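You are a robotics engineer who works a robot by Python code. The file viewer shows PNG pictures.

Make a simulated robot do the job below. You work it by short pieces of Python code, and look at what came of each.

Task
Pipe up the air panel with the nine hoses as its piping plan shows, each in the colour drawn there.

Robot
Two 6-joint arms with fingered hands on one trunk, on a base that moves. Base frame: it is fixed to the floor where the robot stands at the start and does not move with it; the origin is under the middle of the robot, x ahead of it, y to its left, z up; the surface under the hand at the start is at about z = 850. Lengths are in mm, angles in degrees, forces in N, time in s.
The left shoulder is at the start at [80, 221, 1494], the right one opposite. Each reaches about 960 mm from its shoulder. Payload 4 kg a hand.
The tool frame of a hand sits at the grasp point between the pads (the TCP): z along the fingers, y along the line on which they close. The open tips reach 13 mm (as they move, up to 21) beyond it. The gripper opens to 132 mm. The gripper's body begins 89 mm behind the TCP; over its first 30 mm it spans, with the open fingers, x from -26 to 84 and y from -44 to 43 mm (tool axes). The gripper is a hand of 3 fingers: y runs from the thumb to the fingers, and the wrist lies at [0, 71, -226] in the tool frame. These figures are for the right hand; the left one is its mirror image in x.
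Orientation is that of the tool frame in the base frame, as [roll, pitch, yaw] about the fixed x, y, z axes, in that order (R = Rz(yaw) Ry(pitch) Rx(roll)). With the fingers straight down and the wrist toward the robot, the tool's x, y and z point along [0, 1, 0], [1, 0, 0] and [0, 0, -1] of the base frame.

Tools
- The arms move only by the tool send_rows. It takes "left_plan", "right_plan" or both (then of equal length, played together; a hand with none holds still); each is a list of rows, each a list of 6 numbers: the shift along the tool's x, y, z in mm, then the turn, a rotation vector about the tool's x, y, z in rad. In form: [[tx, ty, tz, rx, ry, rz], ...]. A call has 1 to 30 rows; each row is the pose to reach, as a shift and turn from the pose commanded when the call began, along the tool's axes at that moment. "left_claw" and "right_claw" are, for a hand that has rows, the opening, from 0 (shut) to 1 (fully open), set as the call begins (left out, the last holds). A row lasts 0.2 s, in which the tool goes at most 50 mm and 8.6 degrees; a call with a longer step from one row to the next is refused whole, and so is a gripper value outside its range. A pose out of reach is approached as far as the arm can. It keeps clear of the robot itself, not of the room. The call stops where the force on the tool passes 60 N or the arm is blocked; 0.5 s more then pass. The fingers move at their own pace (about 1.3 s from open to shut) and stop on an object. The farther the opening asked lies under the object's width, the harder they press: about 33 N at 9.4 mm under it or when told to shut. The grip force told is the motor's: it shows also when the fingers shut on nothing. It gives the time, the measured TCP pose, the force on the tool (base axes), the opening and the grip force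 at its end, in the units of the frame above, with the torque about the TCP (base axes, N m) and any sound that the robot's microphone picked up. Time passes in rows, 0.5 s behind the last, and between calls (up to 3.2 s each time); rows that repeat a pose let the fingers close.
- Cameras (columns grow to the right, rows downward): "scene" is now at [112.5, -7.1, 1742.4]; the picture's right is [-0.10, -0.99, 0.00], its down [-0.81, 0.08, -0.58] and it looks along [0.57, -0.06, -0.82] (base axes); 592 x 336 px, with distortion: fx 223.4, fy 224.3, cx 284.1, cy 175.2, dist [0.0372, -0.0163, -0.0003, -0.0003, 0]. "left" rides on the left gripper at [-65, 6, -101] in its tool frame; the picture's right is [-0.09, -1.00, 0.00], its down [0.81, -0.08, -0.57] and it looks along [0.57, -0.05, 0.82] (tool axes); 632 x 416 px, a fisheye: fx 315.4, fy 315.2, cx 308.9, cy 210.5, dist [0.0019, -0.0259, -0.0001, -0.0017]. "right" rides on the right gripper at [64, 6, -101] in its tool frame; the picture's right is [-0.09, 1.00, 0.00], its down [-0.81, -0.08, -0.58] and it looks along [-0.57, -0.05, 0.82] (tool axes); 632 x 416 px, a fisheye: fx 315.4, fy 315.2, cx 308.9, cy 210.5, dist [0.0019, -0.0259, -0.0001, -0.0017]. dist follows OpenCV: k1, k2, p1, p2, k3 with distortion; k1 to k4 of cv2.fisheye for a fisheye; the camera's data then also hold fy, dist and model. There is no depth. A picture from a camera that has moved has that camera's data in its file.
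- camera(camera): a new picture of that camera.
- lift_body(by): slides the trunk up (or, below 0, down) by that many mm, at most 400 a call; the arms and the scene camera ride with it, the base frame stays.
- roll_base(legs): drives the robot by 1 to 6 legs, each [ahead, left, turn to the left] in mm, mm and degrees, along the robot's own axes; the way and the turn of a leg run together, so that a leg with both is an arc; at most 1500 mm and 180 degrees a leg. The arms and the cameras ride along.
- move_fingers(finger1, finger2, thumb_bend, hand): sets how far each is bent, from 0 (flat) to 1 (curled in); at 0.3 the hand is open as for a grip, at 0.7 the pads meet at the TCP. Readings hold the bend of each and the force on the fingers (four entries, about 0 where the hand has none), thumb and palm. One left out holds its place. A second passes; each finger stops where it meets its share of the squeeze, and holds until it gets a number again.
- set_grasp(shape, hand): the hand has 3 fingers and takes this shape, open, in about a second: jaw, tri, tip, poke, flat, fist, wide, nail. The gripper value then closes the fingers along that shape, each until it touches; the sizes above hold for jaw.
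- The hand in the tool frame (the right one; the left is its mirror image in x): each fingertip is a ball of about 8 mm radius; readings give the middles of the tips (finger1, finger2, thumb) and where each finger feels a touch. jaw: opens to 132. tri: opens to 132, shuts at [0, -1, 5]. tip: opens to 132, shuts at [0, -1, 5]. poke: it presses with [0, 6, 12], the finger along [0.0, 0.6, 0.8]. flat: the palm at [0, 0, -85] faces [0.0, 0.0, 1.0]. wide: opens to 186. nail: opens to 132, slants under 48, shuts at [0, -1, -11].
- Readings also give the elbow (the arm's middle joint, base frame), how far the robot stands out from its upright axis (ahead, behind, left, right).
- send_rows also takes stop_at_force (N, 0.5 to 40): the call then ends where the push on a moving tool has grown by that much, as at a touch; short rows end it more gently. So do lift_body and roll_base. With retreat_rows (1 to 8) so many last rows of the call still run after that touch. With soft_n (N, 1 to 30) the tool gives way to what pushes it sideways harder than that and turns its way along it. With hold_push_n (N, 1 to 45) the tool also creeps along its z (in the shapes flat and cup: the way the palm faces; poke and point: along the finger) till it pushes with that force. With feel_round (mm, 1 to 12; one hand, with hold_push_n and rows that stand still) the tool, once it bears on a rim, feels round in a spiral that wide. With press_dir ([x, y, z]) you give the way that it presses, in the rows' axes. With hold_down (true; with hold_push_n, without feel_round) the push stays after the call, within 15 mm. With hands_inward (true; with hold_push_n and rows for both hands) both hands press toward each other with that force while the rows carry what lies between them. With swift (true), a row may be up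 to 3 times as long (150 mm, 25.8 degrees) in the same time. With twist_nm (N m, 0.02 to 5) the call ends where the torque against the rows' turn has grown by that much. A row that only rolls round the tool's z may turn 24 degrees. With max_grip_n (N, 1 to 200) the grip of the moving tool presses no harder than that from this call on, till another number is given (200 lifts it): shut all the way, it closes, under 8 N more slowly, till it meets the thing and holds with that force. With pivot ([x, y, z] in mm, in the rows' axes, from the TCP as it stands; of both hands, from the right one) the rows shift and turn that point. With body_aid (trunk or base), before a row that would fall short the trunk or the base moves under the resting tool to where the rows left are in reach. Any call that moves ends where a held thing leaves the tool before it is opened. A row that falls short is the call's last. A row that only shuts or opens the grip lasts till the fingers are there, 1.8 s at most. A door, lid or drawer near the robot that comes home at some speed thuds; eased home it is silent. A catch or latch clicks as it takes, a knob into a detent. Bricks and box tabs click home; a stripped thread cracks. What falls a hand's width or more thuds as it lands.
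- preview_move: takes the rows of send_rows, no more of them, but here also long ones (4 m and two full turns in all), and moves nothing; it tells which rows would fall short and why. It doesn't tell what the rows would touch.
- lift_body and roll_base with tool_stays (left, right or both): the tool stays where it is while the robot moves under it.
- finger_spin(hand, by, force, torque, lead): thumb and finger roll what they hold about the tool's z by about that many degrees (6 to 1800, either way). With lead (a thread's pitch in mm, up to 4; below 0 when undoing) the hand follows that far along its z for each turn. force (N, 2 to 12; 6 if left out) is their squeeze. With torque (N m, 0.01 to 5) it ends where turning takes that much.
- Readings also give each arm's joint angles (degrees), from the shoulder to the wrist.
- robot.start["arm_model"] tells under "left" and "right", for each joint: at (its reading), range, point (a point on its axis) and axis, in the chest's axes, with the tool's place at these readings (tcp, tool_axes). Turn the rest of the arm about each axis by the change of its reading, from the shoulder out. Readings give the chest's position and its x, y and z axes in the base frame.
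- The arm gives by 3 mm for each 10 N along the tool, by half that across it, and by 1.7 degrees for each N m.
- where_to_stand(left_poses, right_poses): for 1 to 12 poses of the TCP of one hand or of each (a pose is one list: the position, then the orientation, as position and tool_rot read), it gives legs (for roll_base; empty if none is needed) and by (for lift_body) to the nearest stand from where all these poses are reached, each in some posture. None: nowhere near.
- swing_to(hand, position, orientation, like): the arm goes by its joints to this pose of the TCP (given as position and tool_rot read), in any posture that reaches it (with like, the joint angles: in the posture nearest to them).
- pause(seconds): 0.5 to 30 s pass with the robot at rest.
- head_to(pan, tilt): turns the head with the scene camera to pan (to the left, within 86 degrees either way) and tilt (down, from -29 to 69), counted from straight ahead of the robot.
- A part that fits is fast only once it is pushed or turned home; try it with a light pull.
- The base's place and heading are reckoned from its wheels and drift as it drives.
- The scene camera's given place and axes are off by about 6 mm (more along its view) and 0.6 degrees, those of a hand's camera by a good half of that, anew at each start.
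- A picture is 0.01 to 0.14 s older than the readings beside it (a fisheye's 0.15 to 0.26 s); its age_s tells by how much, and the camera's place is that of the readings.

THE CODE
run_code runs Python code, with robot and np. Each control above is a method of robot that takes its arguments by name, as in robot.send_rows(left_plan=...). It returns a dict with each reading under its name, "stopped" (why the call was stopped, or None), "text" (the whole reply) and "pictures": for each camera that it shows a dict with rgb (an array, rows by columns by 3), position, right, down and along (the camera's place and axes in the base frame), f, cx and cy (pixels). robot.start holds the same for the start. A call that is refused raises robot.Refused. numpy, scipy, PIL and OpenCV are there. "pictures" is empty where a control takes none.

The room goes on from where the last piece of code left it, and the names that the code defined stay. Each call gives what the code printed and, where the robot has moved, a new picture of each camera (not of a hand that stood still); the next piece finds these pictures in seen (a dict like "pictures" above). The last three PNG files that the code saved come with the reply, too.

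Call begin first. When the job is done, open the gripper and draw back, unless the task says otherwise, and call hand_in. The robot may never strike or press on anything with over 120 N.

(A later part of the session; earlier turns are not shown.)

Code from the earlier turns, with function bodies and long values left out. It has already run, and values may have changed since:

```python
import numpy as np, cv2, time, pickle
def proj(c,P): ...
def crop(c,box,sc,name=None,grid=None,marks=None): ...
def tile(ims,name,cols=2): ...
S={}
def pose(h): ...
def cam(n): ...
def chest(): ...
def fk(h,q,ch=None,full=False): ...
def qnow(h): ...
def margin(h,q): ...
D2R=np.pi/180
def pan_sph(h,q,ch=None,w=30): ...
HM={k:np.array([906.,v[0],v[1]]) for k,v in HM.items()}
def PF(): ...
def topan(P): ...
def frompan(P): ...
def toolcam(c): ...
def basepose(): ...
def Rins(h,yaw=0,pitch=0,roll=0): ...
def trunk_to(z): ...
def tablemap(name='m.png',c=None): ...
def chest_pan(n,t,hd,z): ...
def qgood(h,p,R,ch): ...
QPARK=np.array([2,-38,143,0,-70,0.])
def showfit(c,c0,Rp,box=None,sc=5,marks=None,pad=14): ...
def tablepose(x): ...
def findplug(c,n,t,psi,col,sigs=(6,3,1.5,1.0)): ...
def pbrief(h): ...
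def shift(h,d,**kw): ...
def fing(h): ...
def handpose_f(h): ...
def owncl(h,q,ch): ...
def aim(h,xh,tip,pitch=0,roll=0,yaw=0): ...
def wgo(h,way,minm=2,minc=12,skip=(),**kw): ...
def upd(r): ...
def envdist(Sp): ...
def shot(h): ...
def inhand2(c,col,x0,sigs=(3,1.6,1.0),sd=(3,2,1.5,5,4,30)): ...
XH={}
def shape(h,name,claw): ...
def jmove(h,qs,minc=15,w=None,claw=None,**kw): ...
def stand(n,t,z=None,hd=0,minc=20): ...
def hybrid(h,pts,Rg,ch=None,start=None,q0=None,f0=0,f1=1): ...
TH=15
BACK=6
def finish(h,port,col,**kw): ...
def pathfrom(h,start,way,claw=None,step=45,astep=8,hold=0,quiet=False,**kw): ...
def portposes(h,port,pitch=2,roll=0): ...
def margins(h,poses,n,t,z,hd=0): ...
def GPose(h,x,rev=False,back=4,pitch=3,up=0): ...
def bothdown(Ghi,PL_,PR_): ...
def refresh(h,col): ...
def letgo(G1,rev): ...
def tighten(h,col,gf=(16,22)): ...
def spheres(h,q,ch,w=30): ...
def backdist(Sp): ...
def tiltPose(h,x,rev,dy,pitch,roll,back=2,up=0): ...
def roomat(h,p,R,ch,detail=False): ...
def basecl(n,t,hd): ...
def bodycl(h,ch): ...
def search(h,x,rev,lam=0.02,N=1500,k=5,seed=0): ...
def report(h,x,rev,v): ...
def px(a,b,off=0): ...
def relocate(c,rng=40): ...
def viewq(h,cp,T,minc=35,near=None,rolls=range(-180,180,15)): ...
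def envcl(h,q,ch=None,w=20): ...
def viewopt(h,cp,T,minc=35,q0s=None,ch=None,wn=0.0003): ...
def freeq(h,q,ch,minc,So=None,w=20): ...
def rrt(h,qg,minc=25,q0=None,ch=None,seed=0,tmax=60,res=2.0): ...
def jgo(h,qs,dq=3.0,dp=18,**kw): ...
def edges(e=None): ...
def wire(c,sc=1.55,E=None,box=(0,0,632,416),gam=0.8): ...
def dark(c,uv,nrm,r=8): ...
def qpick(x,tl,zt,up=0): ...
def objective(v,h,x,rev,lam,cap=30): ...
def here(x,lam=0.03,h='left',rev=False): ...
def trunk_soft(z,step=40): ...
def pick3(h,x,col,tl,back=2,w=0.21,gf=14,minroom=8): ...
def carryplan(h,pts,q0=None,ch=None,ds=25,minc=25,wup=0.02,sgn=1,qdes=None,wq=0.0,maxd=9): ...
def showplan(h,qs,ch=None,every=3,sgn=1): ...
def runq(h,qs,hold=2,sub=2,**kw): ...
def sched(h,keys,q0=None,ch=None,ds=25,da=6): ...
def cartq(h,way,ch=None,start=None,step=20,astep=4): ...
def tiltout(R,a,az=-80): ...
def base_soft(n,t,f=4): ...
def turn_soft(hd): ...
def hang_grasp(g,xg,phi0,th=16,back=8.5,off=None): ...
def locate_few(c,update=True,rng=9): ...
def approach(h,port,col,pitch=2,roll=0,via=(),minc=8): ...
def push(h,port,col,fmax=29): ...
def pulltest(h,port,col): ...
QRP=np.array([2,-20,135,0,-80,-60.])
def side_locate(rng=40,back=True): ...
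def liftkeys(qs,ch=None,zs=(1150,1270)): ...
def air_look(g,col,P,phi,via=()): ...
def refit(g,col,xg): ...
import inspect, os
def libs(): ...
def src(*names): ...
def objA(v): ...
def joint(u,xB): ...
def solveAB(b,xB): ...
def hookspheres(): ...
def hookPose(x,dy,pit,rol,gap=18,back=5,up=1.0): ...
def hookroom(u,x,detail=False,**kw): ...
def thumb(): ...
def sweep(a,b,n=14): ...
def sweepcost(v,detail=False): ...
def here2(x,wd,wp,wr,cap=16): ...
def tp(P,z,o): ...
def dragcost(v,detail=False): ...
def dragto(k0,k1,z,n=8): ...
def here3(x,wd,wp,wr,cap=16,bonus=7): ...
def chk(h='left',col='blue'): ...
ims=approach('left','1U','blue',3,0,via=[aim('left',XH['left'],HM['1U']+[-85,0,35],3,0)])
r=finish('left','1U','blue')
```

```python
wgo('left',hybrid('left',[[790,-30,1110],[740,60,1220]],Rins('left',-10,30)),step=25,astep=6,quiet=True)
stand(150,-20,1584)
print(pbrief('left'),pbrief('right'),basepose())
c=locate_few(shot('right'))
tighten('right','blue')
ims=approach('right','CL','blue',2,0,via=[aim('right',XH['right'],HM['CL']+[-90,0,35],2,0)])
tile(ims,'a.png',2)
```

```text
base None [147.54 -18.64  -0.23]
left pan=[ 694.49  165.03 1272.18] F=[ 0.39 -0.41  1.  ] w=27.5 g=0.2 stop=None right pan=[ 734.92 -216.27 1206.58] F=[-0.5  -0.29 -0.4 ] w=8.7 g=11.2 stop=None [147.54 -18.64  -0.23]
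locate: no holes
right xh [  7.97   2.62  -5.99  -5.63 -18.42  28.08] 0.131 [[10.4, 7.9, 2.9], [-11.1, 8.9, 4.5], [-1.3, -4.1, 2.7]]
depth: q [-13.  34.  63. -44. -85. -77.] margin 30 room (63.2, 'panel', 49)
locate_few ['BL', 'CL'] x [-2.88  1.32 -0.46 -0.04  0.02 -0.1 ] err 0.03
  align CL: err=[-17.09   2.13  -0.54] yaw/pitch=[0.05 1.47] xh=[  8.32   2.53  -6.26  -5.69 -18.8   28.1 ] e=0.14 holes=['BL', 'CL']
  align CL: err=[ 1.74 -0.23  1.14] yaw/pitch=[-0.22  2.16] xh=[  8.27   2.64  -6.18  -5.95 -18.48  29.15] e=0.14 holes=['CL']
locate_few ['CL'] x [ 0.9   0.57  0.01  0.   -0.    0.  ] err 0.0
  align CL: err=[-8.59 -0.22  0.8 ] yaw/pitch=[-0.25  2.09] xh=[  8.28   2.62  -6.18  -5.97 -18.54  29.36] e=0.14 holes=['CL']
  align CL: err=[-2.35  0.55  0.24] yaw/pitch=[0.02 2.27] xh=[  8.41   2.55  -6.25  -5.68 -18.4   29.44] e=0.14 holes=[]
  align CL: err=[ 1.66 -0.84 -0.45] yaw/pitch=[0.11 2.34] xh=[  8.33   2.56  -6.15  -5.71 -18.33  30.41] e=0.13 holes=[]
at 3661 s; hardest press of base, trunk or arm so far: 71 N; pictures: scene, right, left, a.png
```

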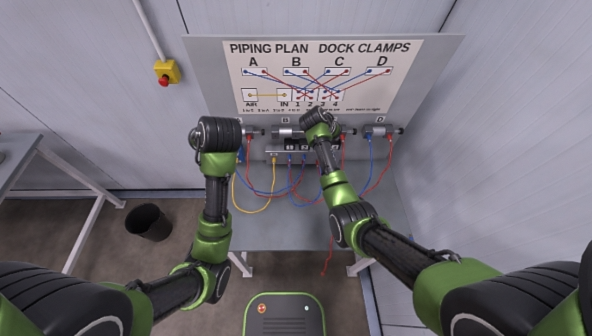

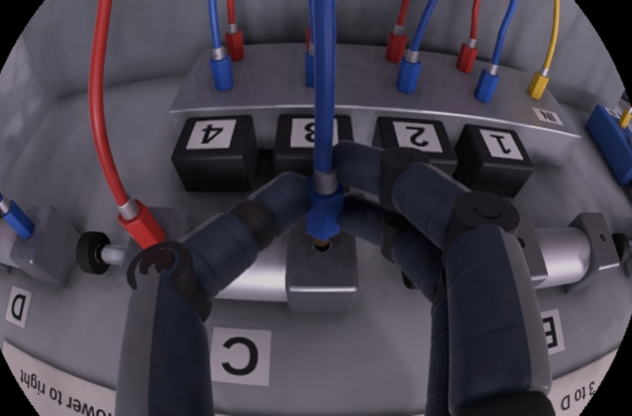

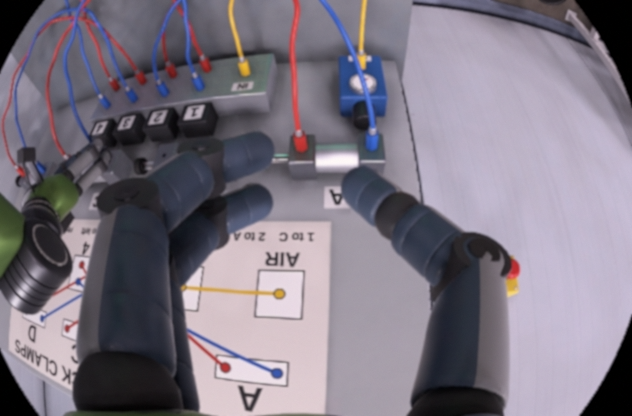

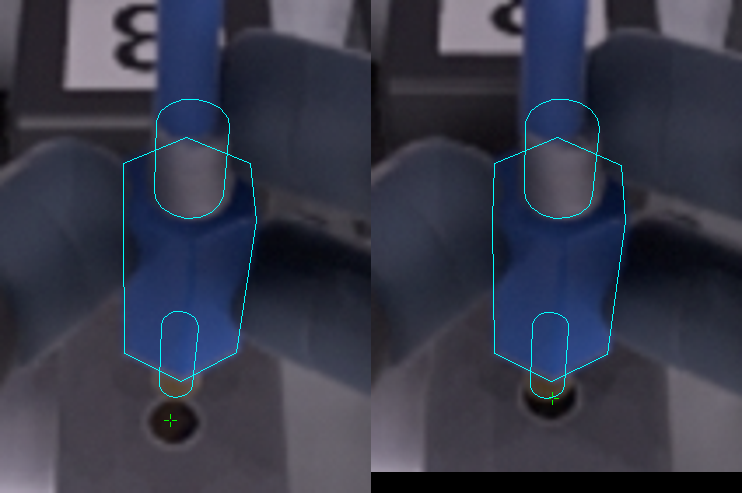

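```python
r=finish('right','CL','blue')
print(r)
```

```text
tip=[-1.55  1.66  1.44] F=[-0.8   0.21 -0.1 ] g=21.7 ff=[7.9, 10.9, 0.0, 0.0, 20.1, 0.1] 
  tip=[-0.9  -0.46 -0.28] F=[-0.1 -0.2 -0.8] g=22.1 ff=[8.0, 10.9, 0.0, 0.1, 20.1, 0.0] 
  tip=[2.75 0.17 1.09] F=[-1.17  1.42 -1.  ] g=22.4 ff=[8.0, 11.7, 0.0, 0.0, 20.0, 0.0] 
  tip=[ 4.32 -0.88  1.09] F=[-3.47  1.46 -1.1 ] g=22.0 ff=[8.6, 13.0, 0.1, 0.1, 19.7, 0.0] 
  tip=[ 8.3  -1.62  0.26] F=[-4.74  3.19 -0.7 ] g=22.0 ff=[8.7, 13.1, 0.1, 0.1, 19.7, 0.0] 
  tip=[10.57 -1.18 -0.57] F=[-12.37   1.72   1.2 ] g=22.0 ff=[10.2, 13.5, 0.0, 0.0, 20.5, 0.1] 
  >> heard: snap
  tip=[15.65 -1.1  -0.55] F=[-10.44   3.19   0.7 ] g=22.4 ff=[10.3, 13.4, 0.0, 0.1, 20.6, 0.0] 
  tip=[14.56 -1.12  0.51] F=[ 4.33  1.82 -0.5 ] g=22.1 ff=[8.0, 12.7, 0.0, 0.1, 20.1, 0.1] 
pull 4.3 depth 14.6 held
  tip=[14.65 -1.11  0.5 ] F=[ 1.74  2.37 -0.4 ] g=22.2 ff=[8.3, 12.8, 0.0, 0.0, 19.9, 0.1] 
seat CL (array([ 1.91, 41.39]), 0.18487794494993567)
True
at 3680 s; hardest press of base, trunk or arm so far: 71 N; pictures: scene, right, a.png
```

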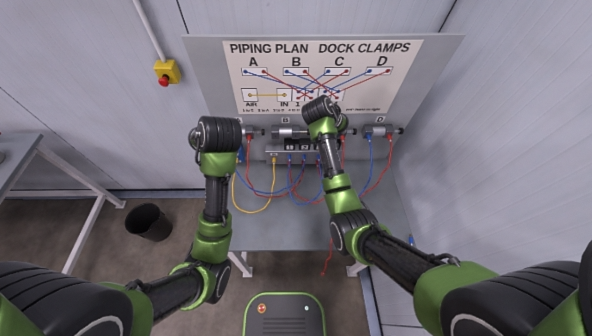

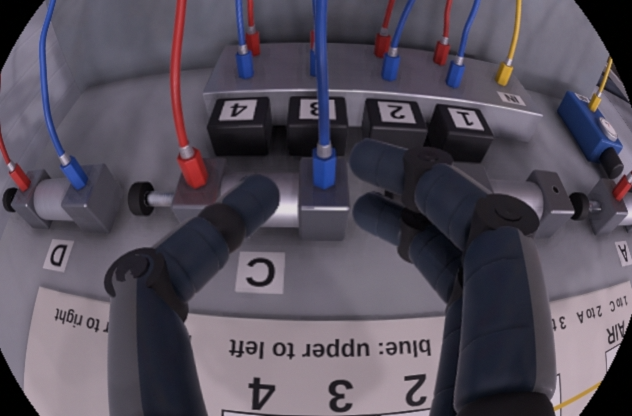

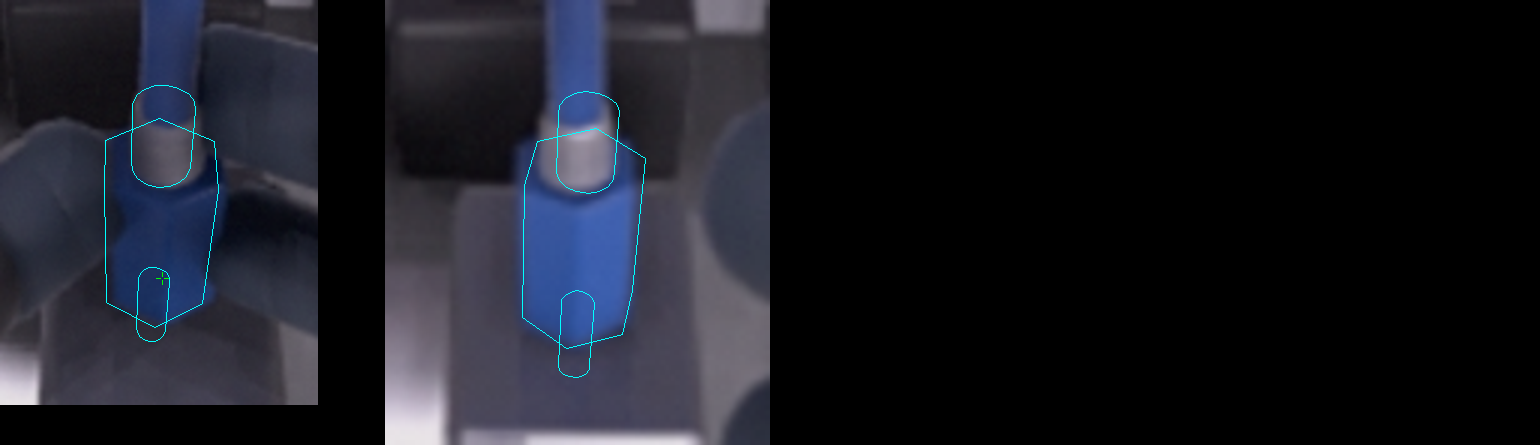

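```python
wgo('right',hybrid('right',[[780,-190,1210],[720,-230,1280]],Rins('right',10,30)),step=25,astep=6,quiet=True)
stand(0,-200,1584)
jmove('left',[QPARK],quiet=True); jmove('right',[QRP],quiet=True)
c=tablemap('m.png'); crop(c,[180,100,480,336],3.5,'a.png')
print(basepose())
```

```text
base None [   2.58 -198.5     0.27]
[   2.58 -198.5     0.27]
at 3693 s; hardest press of base, trunk or arm so far: 71 N; pictures: scene, right, left, m.png, a.png
```

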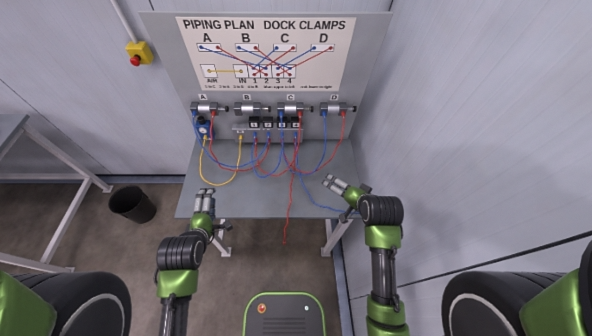

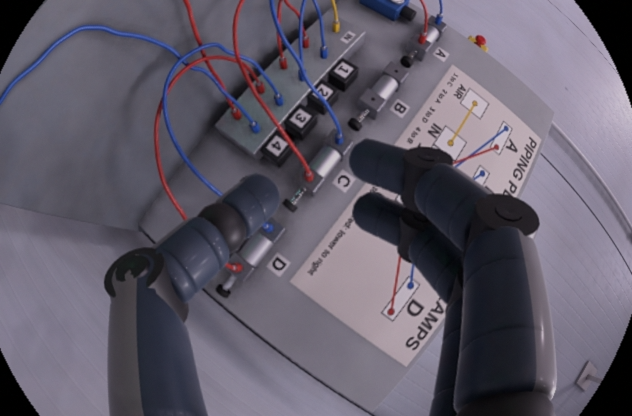

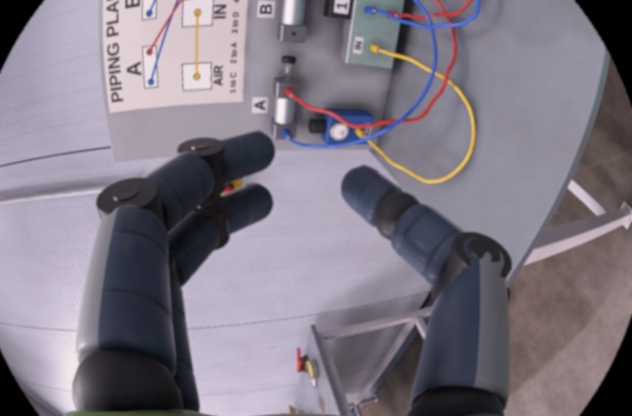

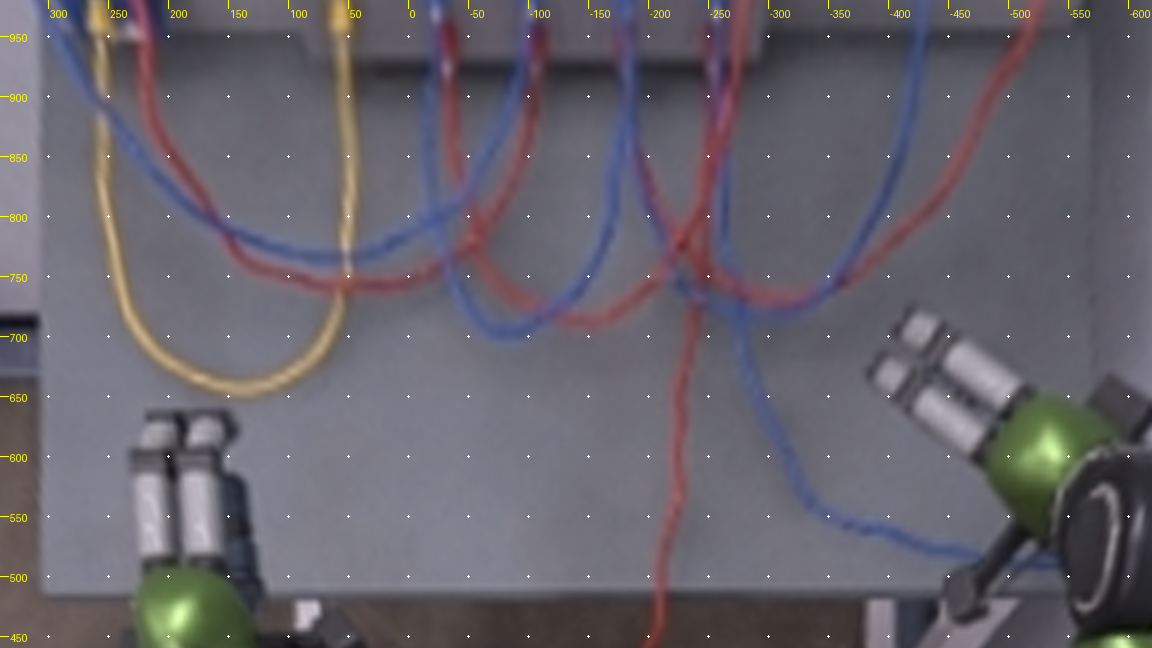

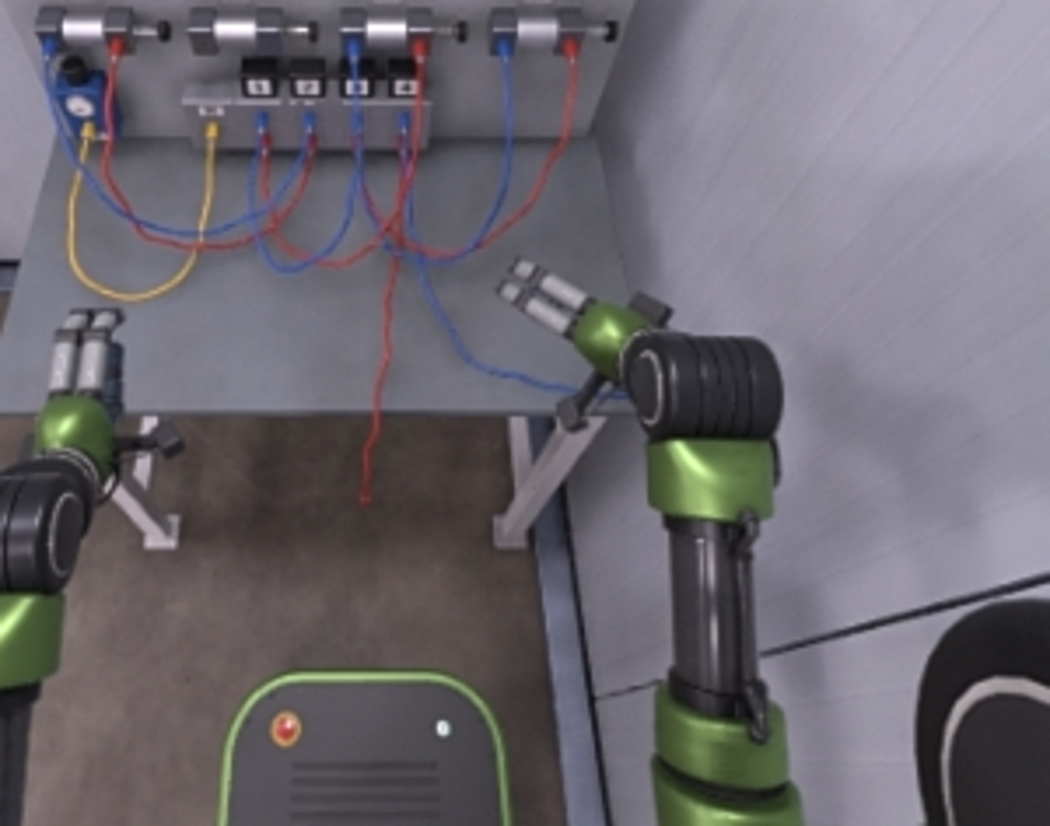

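```python
src('hover2','pick2','GPose','setdown','airPose','hang_grasp','hangpose','findhang','refit','Xair','envdist','still','campose')
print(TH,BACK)
```

```text
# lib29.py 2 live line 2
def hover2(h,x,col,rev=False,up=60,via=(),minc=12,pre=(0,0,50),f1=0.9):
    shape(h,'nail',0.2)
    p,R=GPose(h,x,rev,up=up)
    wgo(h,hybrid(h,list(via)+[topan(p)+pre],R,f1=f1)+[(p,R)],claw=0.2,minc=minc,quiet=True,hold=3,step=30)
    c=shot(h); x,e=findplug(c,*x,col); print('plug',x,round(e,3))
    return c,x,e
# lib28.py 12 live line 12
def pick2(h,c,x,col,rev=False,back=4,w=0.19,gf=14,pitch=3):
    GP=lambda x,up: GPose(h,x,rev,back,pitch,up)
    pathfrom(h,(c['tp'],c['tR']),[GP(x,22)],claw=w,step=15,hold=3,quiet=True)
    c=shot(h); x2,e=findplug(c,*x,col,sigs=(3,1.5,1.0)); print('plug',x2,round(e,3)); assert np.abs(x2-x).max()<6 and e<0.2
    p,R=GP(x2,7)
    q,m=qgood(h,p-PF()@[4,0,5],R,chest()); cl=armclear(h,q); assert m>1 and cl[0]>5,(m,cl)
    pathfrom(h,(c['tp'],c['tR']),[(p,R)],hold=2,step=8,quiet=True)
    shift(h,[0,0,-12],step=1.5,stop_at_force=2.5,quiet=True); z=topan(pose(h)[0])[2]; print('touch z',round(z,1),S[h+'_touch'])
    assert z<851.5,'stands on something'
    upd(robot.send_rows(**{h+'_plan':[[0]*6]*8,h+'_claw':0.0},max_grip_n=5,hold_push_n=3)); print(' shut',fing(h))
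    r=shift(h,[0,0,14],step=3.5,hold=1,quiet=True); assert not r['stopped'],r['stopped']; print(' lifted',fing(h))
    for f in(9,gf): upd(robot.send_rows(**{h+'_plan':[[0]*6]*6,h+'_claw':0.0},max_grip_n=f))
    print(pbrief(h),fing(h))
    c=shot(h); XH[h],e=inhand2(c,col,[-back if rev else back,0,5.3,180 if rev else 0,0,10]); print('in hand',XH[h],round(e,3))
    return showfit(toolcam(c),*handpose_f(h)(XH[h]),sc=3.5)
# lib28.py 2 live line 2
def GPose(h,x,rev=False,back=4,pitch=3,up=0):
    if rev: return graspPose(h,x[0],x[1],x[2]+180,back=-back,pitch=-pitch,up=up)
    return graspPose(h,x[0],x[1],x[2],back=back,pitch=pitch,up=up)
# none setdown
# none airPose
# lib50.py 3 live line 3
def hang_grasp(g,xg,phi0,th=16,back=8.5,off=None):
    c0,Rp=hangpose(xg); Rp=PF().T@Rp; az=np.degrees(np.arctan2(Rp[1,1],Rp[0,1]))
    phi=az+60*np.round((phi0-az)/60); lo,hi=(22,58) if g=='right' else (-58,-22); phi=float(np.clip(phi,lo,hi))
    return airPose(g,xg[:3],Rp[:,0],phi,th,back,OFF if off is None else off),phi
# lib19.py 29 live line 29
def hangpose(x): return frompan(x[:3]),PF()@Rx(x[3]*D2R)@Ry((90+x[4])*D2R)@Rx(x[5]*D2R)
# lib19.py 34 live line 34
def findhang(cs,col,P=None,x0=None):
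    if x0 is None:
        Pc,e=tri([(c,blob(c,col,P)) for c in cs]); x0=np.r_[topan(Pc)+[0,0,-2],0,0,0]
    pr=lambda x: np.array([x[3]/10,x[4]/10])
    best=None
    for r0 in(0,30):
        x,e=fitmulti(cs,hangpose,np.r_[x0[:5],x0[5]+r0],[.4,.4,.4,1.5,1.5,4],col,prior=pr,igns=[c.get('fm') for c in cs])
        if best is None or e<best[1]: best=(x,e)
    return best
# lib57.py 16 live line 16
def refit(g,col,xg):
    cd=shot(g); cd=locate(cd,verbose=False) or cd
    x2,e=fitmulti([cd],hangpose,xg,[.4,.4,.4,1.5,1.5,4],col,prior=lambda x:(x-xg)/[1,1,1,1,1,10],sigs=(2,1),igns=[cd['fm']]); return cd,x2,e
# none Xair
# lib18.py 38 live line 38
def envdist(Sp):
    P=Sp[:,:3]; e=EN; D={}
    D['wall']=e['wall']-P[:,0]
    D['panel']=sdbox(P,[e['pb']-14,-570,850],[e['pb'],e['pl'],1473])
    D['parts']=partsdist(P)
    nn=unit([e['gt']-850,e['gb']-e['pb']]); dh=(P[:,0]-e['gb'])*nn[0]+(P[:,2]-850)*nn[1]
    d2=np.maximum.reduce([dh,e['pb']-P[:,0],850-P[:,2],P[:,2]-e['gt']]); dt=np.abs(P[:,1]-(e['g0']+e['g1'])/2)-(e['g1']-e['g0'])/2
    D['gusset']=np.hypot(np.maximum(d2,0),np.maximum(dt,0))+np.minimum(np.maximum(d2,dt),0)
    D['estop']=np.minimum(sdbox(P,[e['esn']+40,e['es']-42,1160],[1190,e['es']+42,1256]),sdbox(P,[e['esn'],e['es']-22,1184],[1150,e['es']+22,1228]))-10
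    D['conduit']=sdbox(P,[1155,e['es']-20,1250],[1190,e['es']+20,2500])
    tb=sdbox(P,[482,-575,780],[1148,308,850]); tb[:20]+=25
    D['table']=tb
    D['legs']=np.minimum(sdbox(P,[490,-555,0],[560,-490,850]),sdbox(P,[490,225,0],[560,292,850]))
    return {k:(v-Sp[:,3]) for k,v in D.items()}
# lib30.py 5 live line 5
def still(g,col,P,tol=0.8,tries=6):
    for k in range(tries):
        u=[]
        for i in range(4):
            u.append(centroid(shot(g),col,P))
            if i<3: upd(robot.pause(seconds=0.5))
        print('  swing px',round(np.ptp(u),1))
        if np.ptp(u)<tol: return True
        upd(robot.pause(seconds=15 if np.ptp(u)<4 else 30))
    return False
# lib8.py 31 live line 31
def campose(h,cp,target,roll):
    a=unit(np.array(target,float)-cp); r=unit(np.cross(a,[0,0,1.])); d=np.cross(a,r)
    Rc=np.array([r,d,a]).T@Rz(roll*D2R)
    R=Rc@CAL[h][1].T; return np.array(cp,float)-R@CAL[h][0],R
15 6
at 3693 s; hardest press of base, trunk or arm so far: 71 N; pictures: none, as the robot has not moved
```

```python
shape('right','nail',0.2)
xb=np.array([525,-562,-10.])
def rwall(h,q,ch=None,w=30):
    Sp=pan_sph(h,q,chest() if ch is None else ch,w); v=Sp[:,1]+655-Sp[:,3]; return round(v.min()),int(v.argmin())
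for st in [(0,-200,1584),(0,-200,1500),(-80,-200,1500),(-80,-150,1450),(-100,-200,1584),(0,-120,1500),(60,-150,1584)]:
    ch=chest_pan(st[0],st[1],0,st[2]); L=[]
    for up in(0,80):
        q,m=qgood('right',*GPose('right',xb,False,2,3,up),ch)
        L.append((np.round(q).tolist(),round(m),rwall('right',q,ch),round(owncl('right',q,ch))) if q is not None else None)
    print(st,L)
print(qnow('right'))
```

```text
(0, -200, 1584) [([9.0, 17.0, 51.0, -43.0, -72.0, -72.0], 39, (28, 16), 51), ([9.0, 12.0, 73.0, -40.0, -84.0, -83.0], 31, (28, 16), 30)]
(0, -200, 1500) [([9.0, 12.0, 74.0, -40.0, -85.0, -84.0], 30, (28, 16), 30), ([9.0, 11.0, 88.0, -40.0, -95.0, -93.0], 20, (28, 16), 25)]
(-80, -200, 1500) [([7.0, 27.0, 51.0, -41.0, -80.0, -78.0], 35, (28, 16), 87), ([7.0, 24.0, 70.0, -40.0, -92.0, -88.0], 23, (28, 16), 75)]
(-80, -150, 1450) [([13.0, 26.0, 61.0, -40.0, -84.0, -88.0], 31, (28, 16), 92), ([13.0, 25.0, 75.0, -40.0, -94.0, -97.0], 21, (28, 16), 90)]
(-100, -200, 1584) [None, ([7.0, 32.0, 42.0, -42.0, -77.0, -75.0], 30, (28, 16), 108)]
(0, -120, 1500) [([18.0, 15.0, 69.0, -40.0, -78.0, -91.0], 37, (29, 16), 57), ([18.0, 14.0, 84.0, -39.0, -88.0, -100.0], 27, (29, 16), 53)]
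(60, -150, 1584) [([17.0, 8.0, 64.0, -43.0, -69.0, -81.0], 46, (29, 16), 25), ([17.0, 4.0, 83.0, -40.0, -80.0, -91.0], 35, (29, 16), 9)]
[  1.2 -20.3 134.9  -0.4 -79.1 -59.2]
at 3698 s; hardest press of base, trunk or arm so far: 71 N; pictures: scene
```

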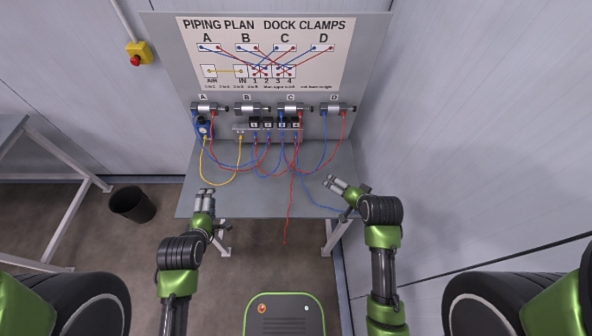

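```python
trunk_to(1560)
p,R=GPose('right',xb+[0,45,0],False,2,3,90)
wgo('right',hybrid('right',[[520,-450,1080],topan(p)+[0,0,40]],R,f1=0.9)+[(p,R)],claw=0.2,quiet=True,hold=3,step=30)
c=shot('right'); print(pbrief('right'),rwall('right',qnow('right')))
xb2,e=findplug(c,*xb,'blue'); print(xb2,e)
tile([showfit(c,*tablepose(xb2),sc=3,pad=70)],'a.png',1)
crop(c,[0,0,632,416],1.5,'b.png',marks=proj(c,frompan(np.array([[485,-570,850],[550,-570,850],[650,-570,850],[485,-500,850],[485,-400,850],[500,-655,0],[800,-655,0],[300,-655,0],[650,-655,0]]))))
```

```text
right pan=[ 522.87 -516.76  939.28] F=[-0.9  -0.18 -0.5 ] w=25.6 g=0.1 stop=None (73, 16)
[ 526.49 -555.92  -10.95] 0.14792262616989943
at 3703 s; hardest press of base, trunk or arm so far: 71 N; pictures: scene, right, left, a.png, b.png
```

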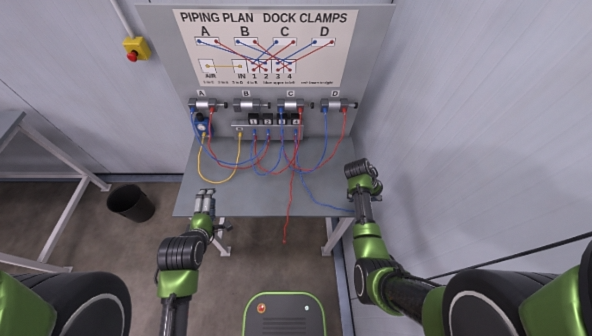

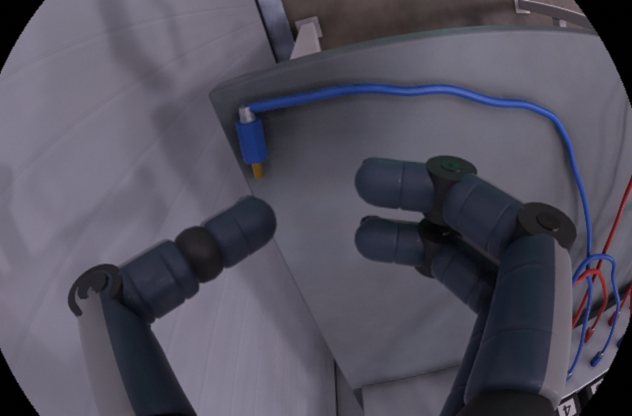

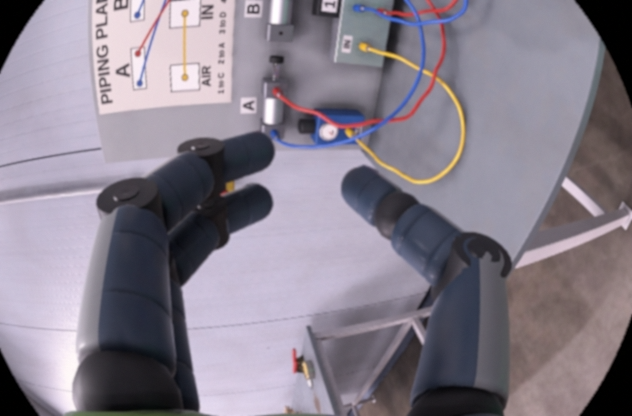

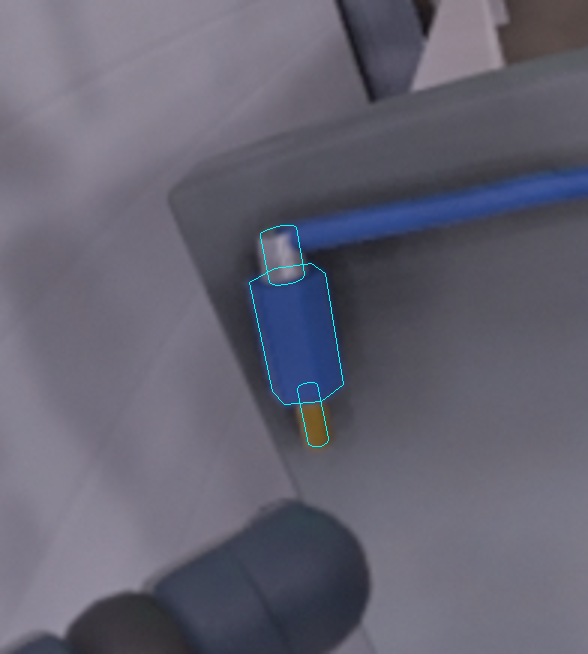

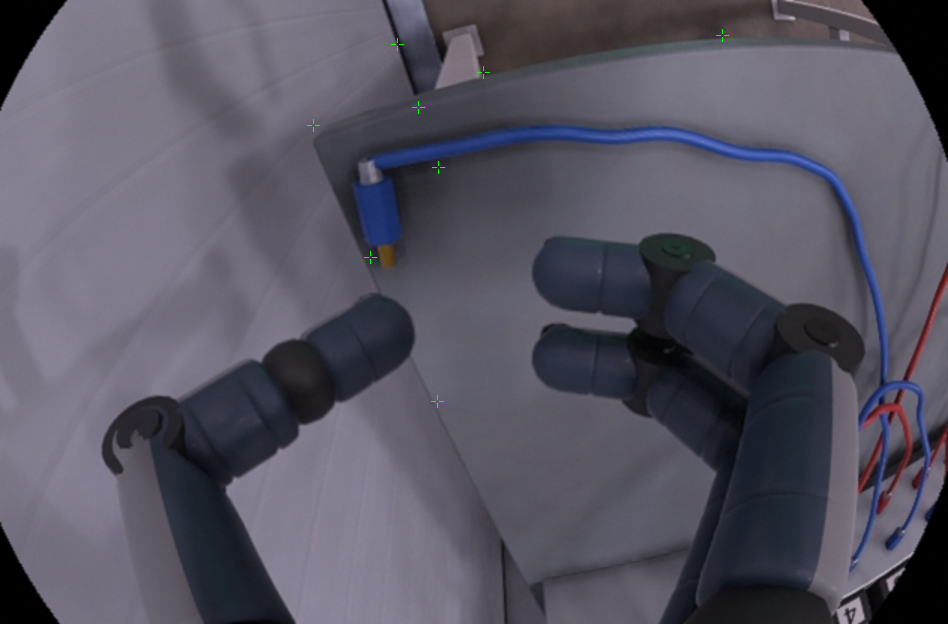

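```python
def pick4(h,c,x,col,back=0,side=0,w=0.185,gf=11,pitch=2):
    def GP(x,up):
        p,R=GPose(h,x,False,back,pitch,up); return p+side*(PF()@[-np.sin(x[2]*D2R),np.cos(x[2]*D2R),0]),R
    pathfrom(h,(c['tp'],c['tR']),[GP(x,60),GP(x,22)],claw=w,step=10,hold=3,quiet=True,stop_at_force=4)
    c=shot(h); x2,e=findplug(c,*x,col,sigs=(3,1.5,1.0)); print('plug',x2,round(e,3)); assert np.abs(x2-x).max()<6 and e<0.25
    a=showfit(c,*tablepose(x2),sc=3,pad=60)
    pathfrom(h,(c['tp'],c['tR']),[GP(x2,7)],hold=2,step=8,quiet=True)
    shift(h,[0,0,-12],step=1.5,stop_at_force=2.5,quiet=True); z=topan(pose(h)[0])[2]; print('touch z',round(z,1),S[h+'_touch'])
    return x2,z,a
xb2,z,a=pick4('right',c,xb2,'blue',back=0,side=2)
c=shot('right'); tile([a,showfit(c,*tablepose(xb2),sc=3,pad=60)],'a.png',2); print(rwall('right',qnow('right')),fing('right'))
```

```text
plug [ 526.34 -555.43  -10.82] 0.142
touch z 850.0 None
(36, 16) tips=[[12.8, 19.8, -10.7], [-11.3, 21.7, -11.9], [0.3, -21.6, -13.1]] ff=[0.1, 0.0, 0.0, 0.0, 0.2, 0.1] touch=None
at 3710 s; hardest press of base, trunk or arm so far: 71 N; pictures: scene, right, a.png
```

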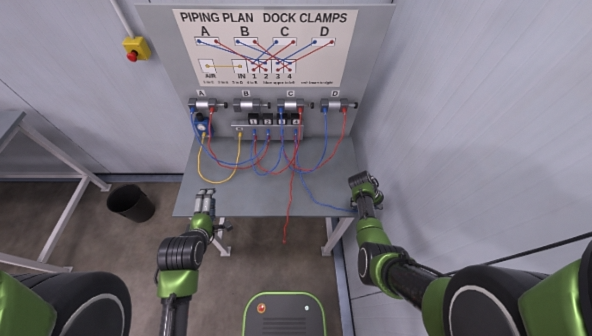

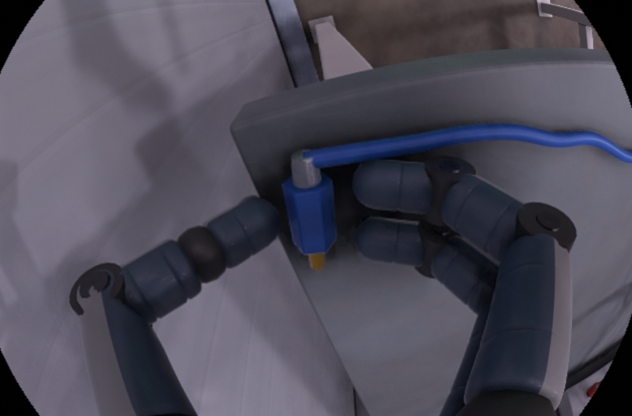

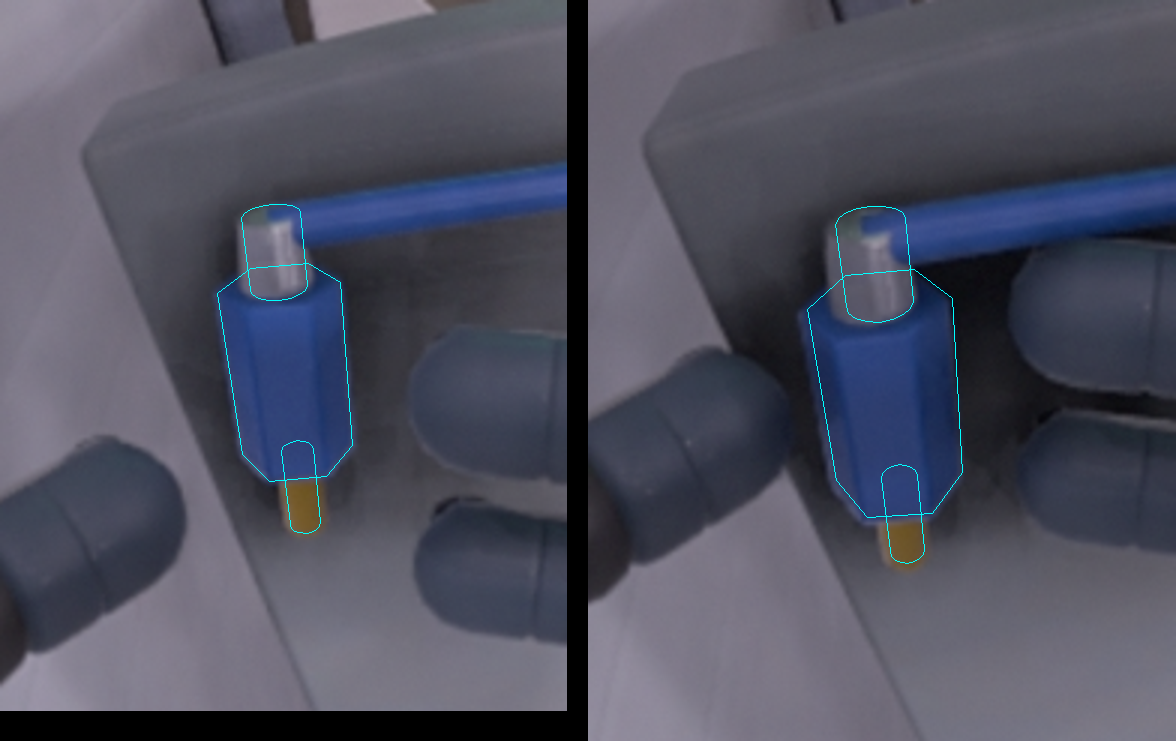

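```python
h='right'
upd(robot.send_rows(right_plan=[[0]*6]*8,right_claw=0.0,max_grip_n=5,hold_push_n=3)); print(' shut',fing(h),pbrief(h))
r=shift(h,[0,0,14],step=3.5,hold=1,quiet=True); print(r['stopped'],' lifted',fing(h))
upd(robot.send_rows(right_plan=[[0]*6]*6,right_claw=0.0,max_grip_n=9))
print(pbrief(h),fing(h))
c=shot(h); XH[h],e=inhand2(c,'blue',[0,0,5.3,0,0,10]); print('in hand',XH[h],round(e,3))
tile([showfit(toolcam(c),*handpose_f(h)(XH[h]),sc=3.5)],'a.png',1)
```

```text
shut tips=[[11.4, 13.5, -11.0], [-13.2, 13.7, -11.4], [-0.1, -14.3, -11.6]] ff=[2.1, 2.8, 0.0, 0.0, 4.8, 0.1] touch=[[11.0, 7.8, -8.8], [-12.1, 9.6, -7.6], [0.1, -8.1, -9.4]] right pan=[ 525.79 -554.92  849.68] F=[-0.71 -0.49  2.6 ] w=11.5 g=5.6 stop=None
None  lifted tips=[[11.9, 12.6, -11.4], [-13.0, 13.8, -11.8], [0.2, -11.8, -13.9]] ff=[1.2, 1.5, 0.0, 0.1, 2.4, 0.1] touch=[[8.6, 7.5, -6.0], [-9.8, 8.3, -5.2], [0.0, -6.3, -8.9]]
right pan=[ 525.59 -554.72  861.68] F=[ 0.38 -1.11 -0.1 ] w=7.9 g=8.7 stop=None tips=[[11.9, 12.6, -11.4], [-13.0, 13.8, -11.8], [-0.6, -10.8, -13.2]] ff=[3.7, 3.7, 0.0, 0.1, 6.8, 0.0] touch=[[8.3, 6.7, -3.9], [-9.3, 7.7, -4.5], [0.6, -5.0, -8.2]]
in hand [-2.01  0.16  6.26  0.42 -0.07 -4.4 ] 0.159
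at 3715 s; hardest press of base, trunk or arm so far: 71 N; pictures: scene, right, a.png
```

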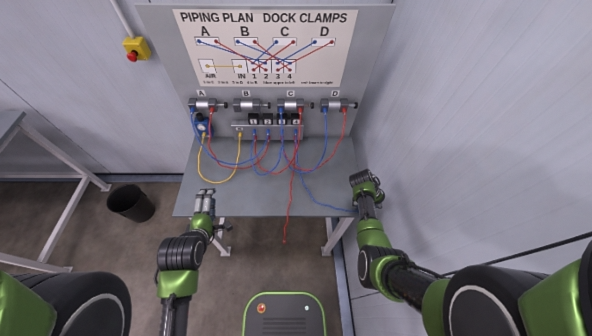

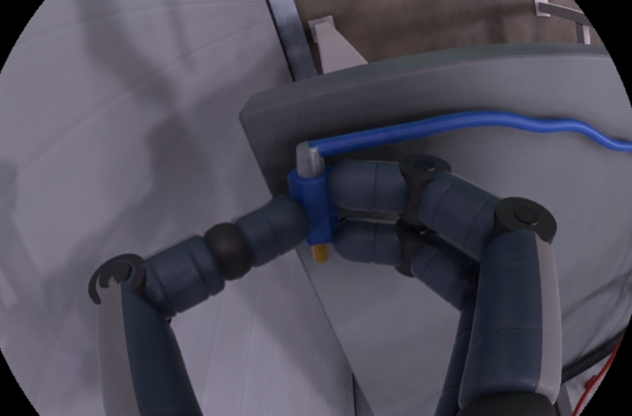

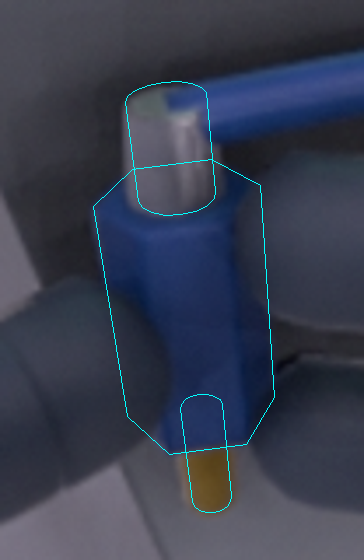

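```python
WP=[([515,-515,890],-30,0),([450,-465,890],-70,0),([395,-405,875],-95,-5),([388,-368,775],-100,-15)]
for z in (1560,1480,1420):
    ch=chest_pan(*basepose(),z); print(z)
    for P,psi,pit in WP:
        q,m=qgood('right',frompan(P),Rins('right',psi,pit),ch)
        if q is None: print('  none'); continue
        D=envdist(pan_sph('right',q,ch,30)); k=min(D,key=lambda k:D[k].min())
        print('  ',np.round(q),round(m),rwall('right',q,ch),round(owncl('right',q,ch)),k,round(D[k].min()),int(D[k].argmin()))
```

```text
1560
   [  4.  16.  65. -36. -99. -64.] 16 (81, 16) 39 legs 43 7
   [   3.   10.   73.  -17. -119.  -26.] -4 (148, 63) 11 legs 49 0
   [   2.    2.   80.    7. -121.    3.] -6 (151, 69) -10 table 76 2
   [   3.    7.   54.   16. -100.   -1.] 15 (149, 63) 2 table 54 10
1480
   [   4.   14.   81.  -38. -110.  -73.] 5 (81, 16) 32 legs 43 7
   [   3.    8.   89.  -20. -133.  -32.] -18 (148, 49) 5 legs 49 0
   [   2.   -0.   96.    8. -135.    5.] -20 (151, 69) -11 table 76 2
   [   3.    0.   77.   18. -116.    4.] -1 (151, 69) -10 table 54 10
1420
   [   4.   14.   91.  -41. -118.  -80.] -3 (81, 16) 34 legs 43 7
   [   3.    9.   98.  -24. -142.  -37.] -27 (148, 49) 8 legs 49 0
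   [   2.    1.  105.   10. -145.    8.] -30 (151, 69) -10 table 76 2
   [   3.   -2.   90.   20. -126.    8.] -11 (151, 69) -10 table 54 10
at 3715 s; hardest press of base, trunk or arm so far: 71 N; pictures: none, as the robot has not moved
```

```python
for n_,z in ((-100,1540),(-130,1500),(-160,1480),(-160,1440),(-200,1440)):
    ch=chest_pan(n_,-198,0,z); print(n_,z)
    for P,psi,pit in [([525,-545,885],-15,0)]+WP:
        q,m=qgood('right',frompan(P),Rins('right',psi,pit),ch)
        if q is None: print('  none'); continue
        D=envdist(pan_sph('right',q,ch,30)); k=min(D,key=lambda k:D[k].min())
        print('  ',np.round(q),round(m),rwall('right',q,ch),round(owncl('right',q,ch)),k,round(D[k].min()),int(D[k].argmin()))
```

```text
-100 1540
   [  6.  38.  31. -40. -80. -69.] 19 (46, 16) 129 legs 38 7
   [  3.  39.  30. -35. -90. -56.] 18 (81, 16) 129 legs 43 7
   [   2.   29.   48.  -16. -114.  -24.] 1 (144, 63) 86 legs 49 0
   [   1.   18.   62.    7. -120.    3.] -5 (149, 63) 45 table 76 2
   [  2.  33.  16.  16. -89.  -4.] 4 (144, 63) 103 table 54 10
-130 1500
   [  6.  43.  30. -40. -82. -71.] 18 (46, 16) 145 legs 38 7
   [  3.  44.  28. -35. -92. -58.] 16 (81, 16) 146 legs 43 7
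   [   2.   33.   48.  -16. -118.  -25.] -3 (144, 63) 103 legs 49 0
   [   1.   22.   63.    8. -125.    4.] -10 (149, 63) 60 table 76 2
   [   2.   30.   31.   17. -100.   -1.] 15 (145, 63) 91 table 54 10
-160 1480
  none
  none
   [   2.   40.   40.  -16. -116.  -24.] -1 (143, 63) 128 legs 49 0
   [   1.   28.   58.    8. -125.    4.] -10 (149, 63) 80 table 76 2
   [  2.  37.  21.  17. -97.  -1.] 9 (144, 63) 120 table 54 10
-160 1440
   [  5.  46.  34. -40. -88. -76.] 22 (46, 16) 155 legs 38 7
   [  3.  48.  32. -36. -98. -62.] 17 (81, 16) 157 legs 43 7
   [   2.   37.   51.  -17. -125.  -27.] -10 (144, 63) 120 legs 49 0
   [   1.   27.   66.    8. -132.    5.] -17 (149, 63) 76 table 76 2
   [   2.   29.   45.   18. -112.    3.] 3 (145, 63) 86 table 54 10
-200 1440
  none
  none
   [   2.   50.   26.  -15. -114.  -23.] 1 (142, 63) 164 legs 49 0
   [   1.   35.   53.    8. -127.    4.] -12 (148, 63) 109 table 76 2
  none
at 3715 s; hardest press of base, trunk or arm so far: 71 N; pictures: none, as the robot has not moved
```

```python
print(qnow('right'),pbrief('right'))
keys=[(522,-545,890,-40,-80,-72),(470,-490,895,-28,-90,-50),(410,-420,885,-10,-95,-20),(395,-375,830,0,-92,-8),(400,-362,775,5,-88,0)]
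qd=sched('right',keys,ds=12,da=4)
for q in qd[::3]+qd[-1:]:
    p,R=fk('right',q); D=envdist(pan_sph('right',q,None,30)); k=min(D,key=lambda k:D[k].min())
    print(np.round(topan(p)),np.round(q),round(margin('right',q)),'fwd',-PF().T@R[:,0],'z',PF().T@R[:,2],rwall('right',q),round(owncl('right',q,chest())),k,round(D[k].min()))
```

```text
[  8.4  13.7  62.4 -41.  -79.3 -77.6] right pan=[ 525.59 -554.72  861.68] F=[ 0.38 -1.11 -0.1 ] w=7.9 g=8.7 stop=None
[ 523. -551.  872.] [  8.  11.  68. -41. -80. -76.] 35 fwd [ 0.97 -0.21  0.1 ] z [ 0.1  -0.01 -0.99] (39, 16) 25 legs 24
[ 515. -537.  891.] [  7.   5.  79. -38. -81. -69.] 34 fwd [ 0.92 -0.31  0.23] z [ 0.24 -0.01 -0.97] (55, 16) -1 legs 42
[ 492. -514.  893.] [  6.  -0.  85. -33. -86. -59.] 29 fwd [ 0.84 -0.48  0.26] z [ 0.31  0.03 -0.95] (81, 16) -8 legs 44
[ 470. -490.  895.] [  5.  -4.  90. -28. -90. -50.] 25 fwd [ 0.74 -0.62  0.25] z [ 0.36  0.05 -0.93] (110, 16) -11 legs 55
[ 447. -464.  891.] [  3.  -8.  94. -21. -92. -39.] 23 fwd [ 0.61 -0.76  0.21] z [ 0.41  0.07 -0.91] (143, 16) -13 legs 65
[ 425. -438.  888.] [  1. -12.  97. -14. -94. -28.] 21 fwd [ 0.47 -0.87  0.15] z [ 0.44  0.08 -0.89] (150, 69) -12 legs 84
[ 408. -414.  877.] [ -2. -14.  97.  -9. -95. -18.] 20 fwd [ 0.36 -0.93  0.08] z [ 0.44  0.09 -0.89] (150, 69) -10 table 87
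[ 401. -394.  854.] [ -4. -12.  92.  -4. -93. -13.] 22 fwd [ 0.3  -0.95  0.02] z [ 0.42  0.11 -0.9 ] (149, 63) -9 table 74
[ 395. -375.  830.] [ -6. -11.  86.   0. -92.  -8.] 23 fwd [ 0.23 -0.97 -0.04] z [ 0.38  0.13 -0.91] (149, 63) -9 table 68
[ 398. -367.  797.] [ -6.  -6.  76.   3. -90.  -3.] 25 fwd [ 0.15 -0.99 -0.07] z [ 0.34  0.12 -0.93] (150, 69) -12 table 57
[ 400. -362.  775.] [ -7.  -2.  68.   5. -88.   0.] 27 fwd [ 0.09 -0.99 -0.08] z [ 0.3   0.1  -0.95] (150, 69) -15 table 53
at 3715 s; hardest press of base, trunk or arm so far: 71 N; pictures: none, as the robot has not moved
```

```python
runq('right',qd,stop_at_force=4)
print(fing('right'))
c=cam('scene'); crop(c,[230,130,430,300],5,'a.png')
```

```text
right pan=[ 405.55 -360.44  773.08] F=[ 0.71  0.79 -0.9 ] w=7.9 g=9.0 stop=None
tips=[[11.8, 12.2, -10.5], [-13.0, 13.8, -11.8], [-0.2, -12.2, -12.2]] ff=[4.2, 3.8, 0.1, 0.1, 7.8, 0.1] touch=[[8.5, 7.3, -4.2], [-10.2, 7.2, -3.9], [0.2, -5.2, -9.2]]
at 3731 s; hardest press of base, trunk or arm so far: 71 N; pictures: scene, right, a.png
```

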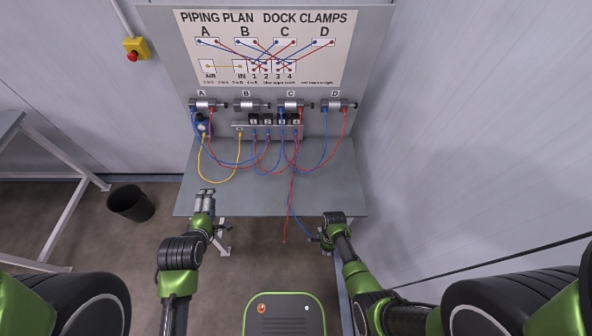

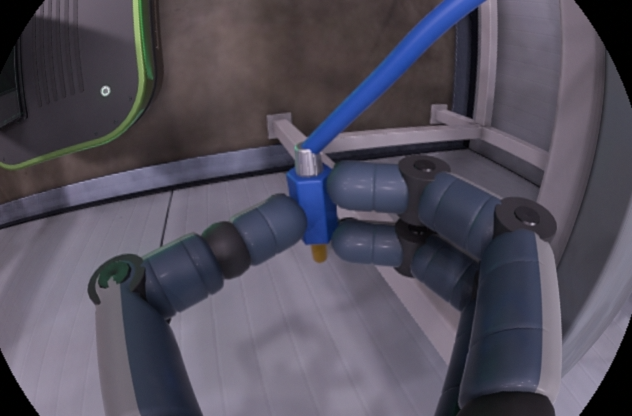

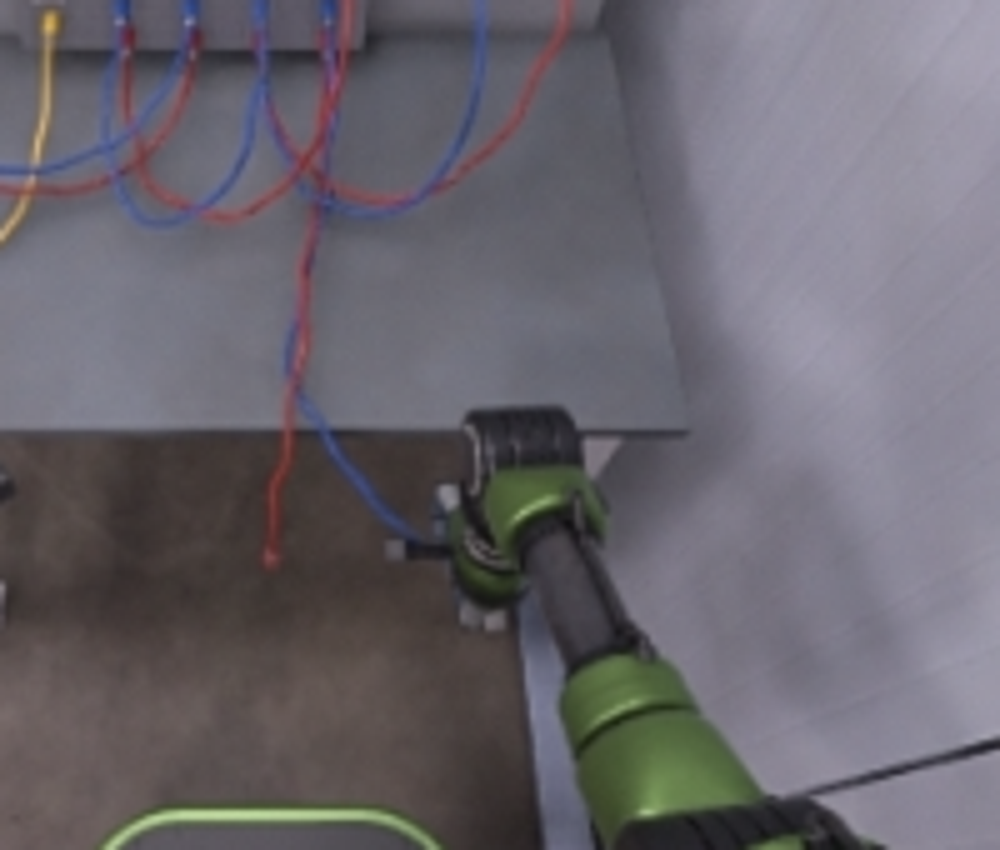

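```python
shift('right',[0,-40,55],step=8,quiet=True,stop_at_force=3)
base_soft(-55,-198,f=3)
print(pbrief('right'),fing('right'))
c=cam('scene'); crop(c,[230,120,430,290],5,'a.png')
```

```text
base None [ -54.71 -197.37   -0.03] left pan=[ 362.94   35.99 1164.28] F=[0.01 0.3  0.7 ] w=27.5 g=0.1 stop=None
right pan=[ 343.61 -401.44  828.18] F=[-0.59  0.41 -0.1 ] w=7.9 g=8.4 stop=None tips=[[11.8, 12.2, -10.5], [-13.0, 13.8, -11.8], [-0.2, -12.2, -12.2]] ff=[4.2, 4.0, 0.0, 0.0, 7.6, 0.0] touch=[[9.2, 7.5, -3.8], [-10.7, 7.5, -3.5], [0.2, -6.2, -9.2]]
at 3736 s; hardest press of base, trunk or arm so far: 71 N; pictures: scene, right, left, a.png
```

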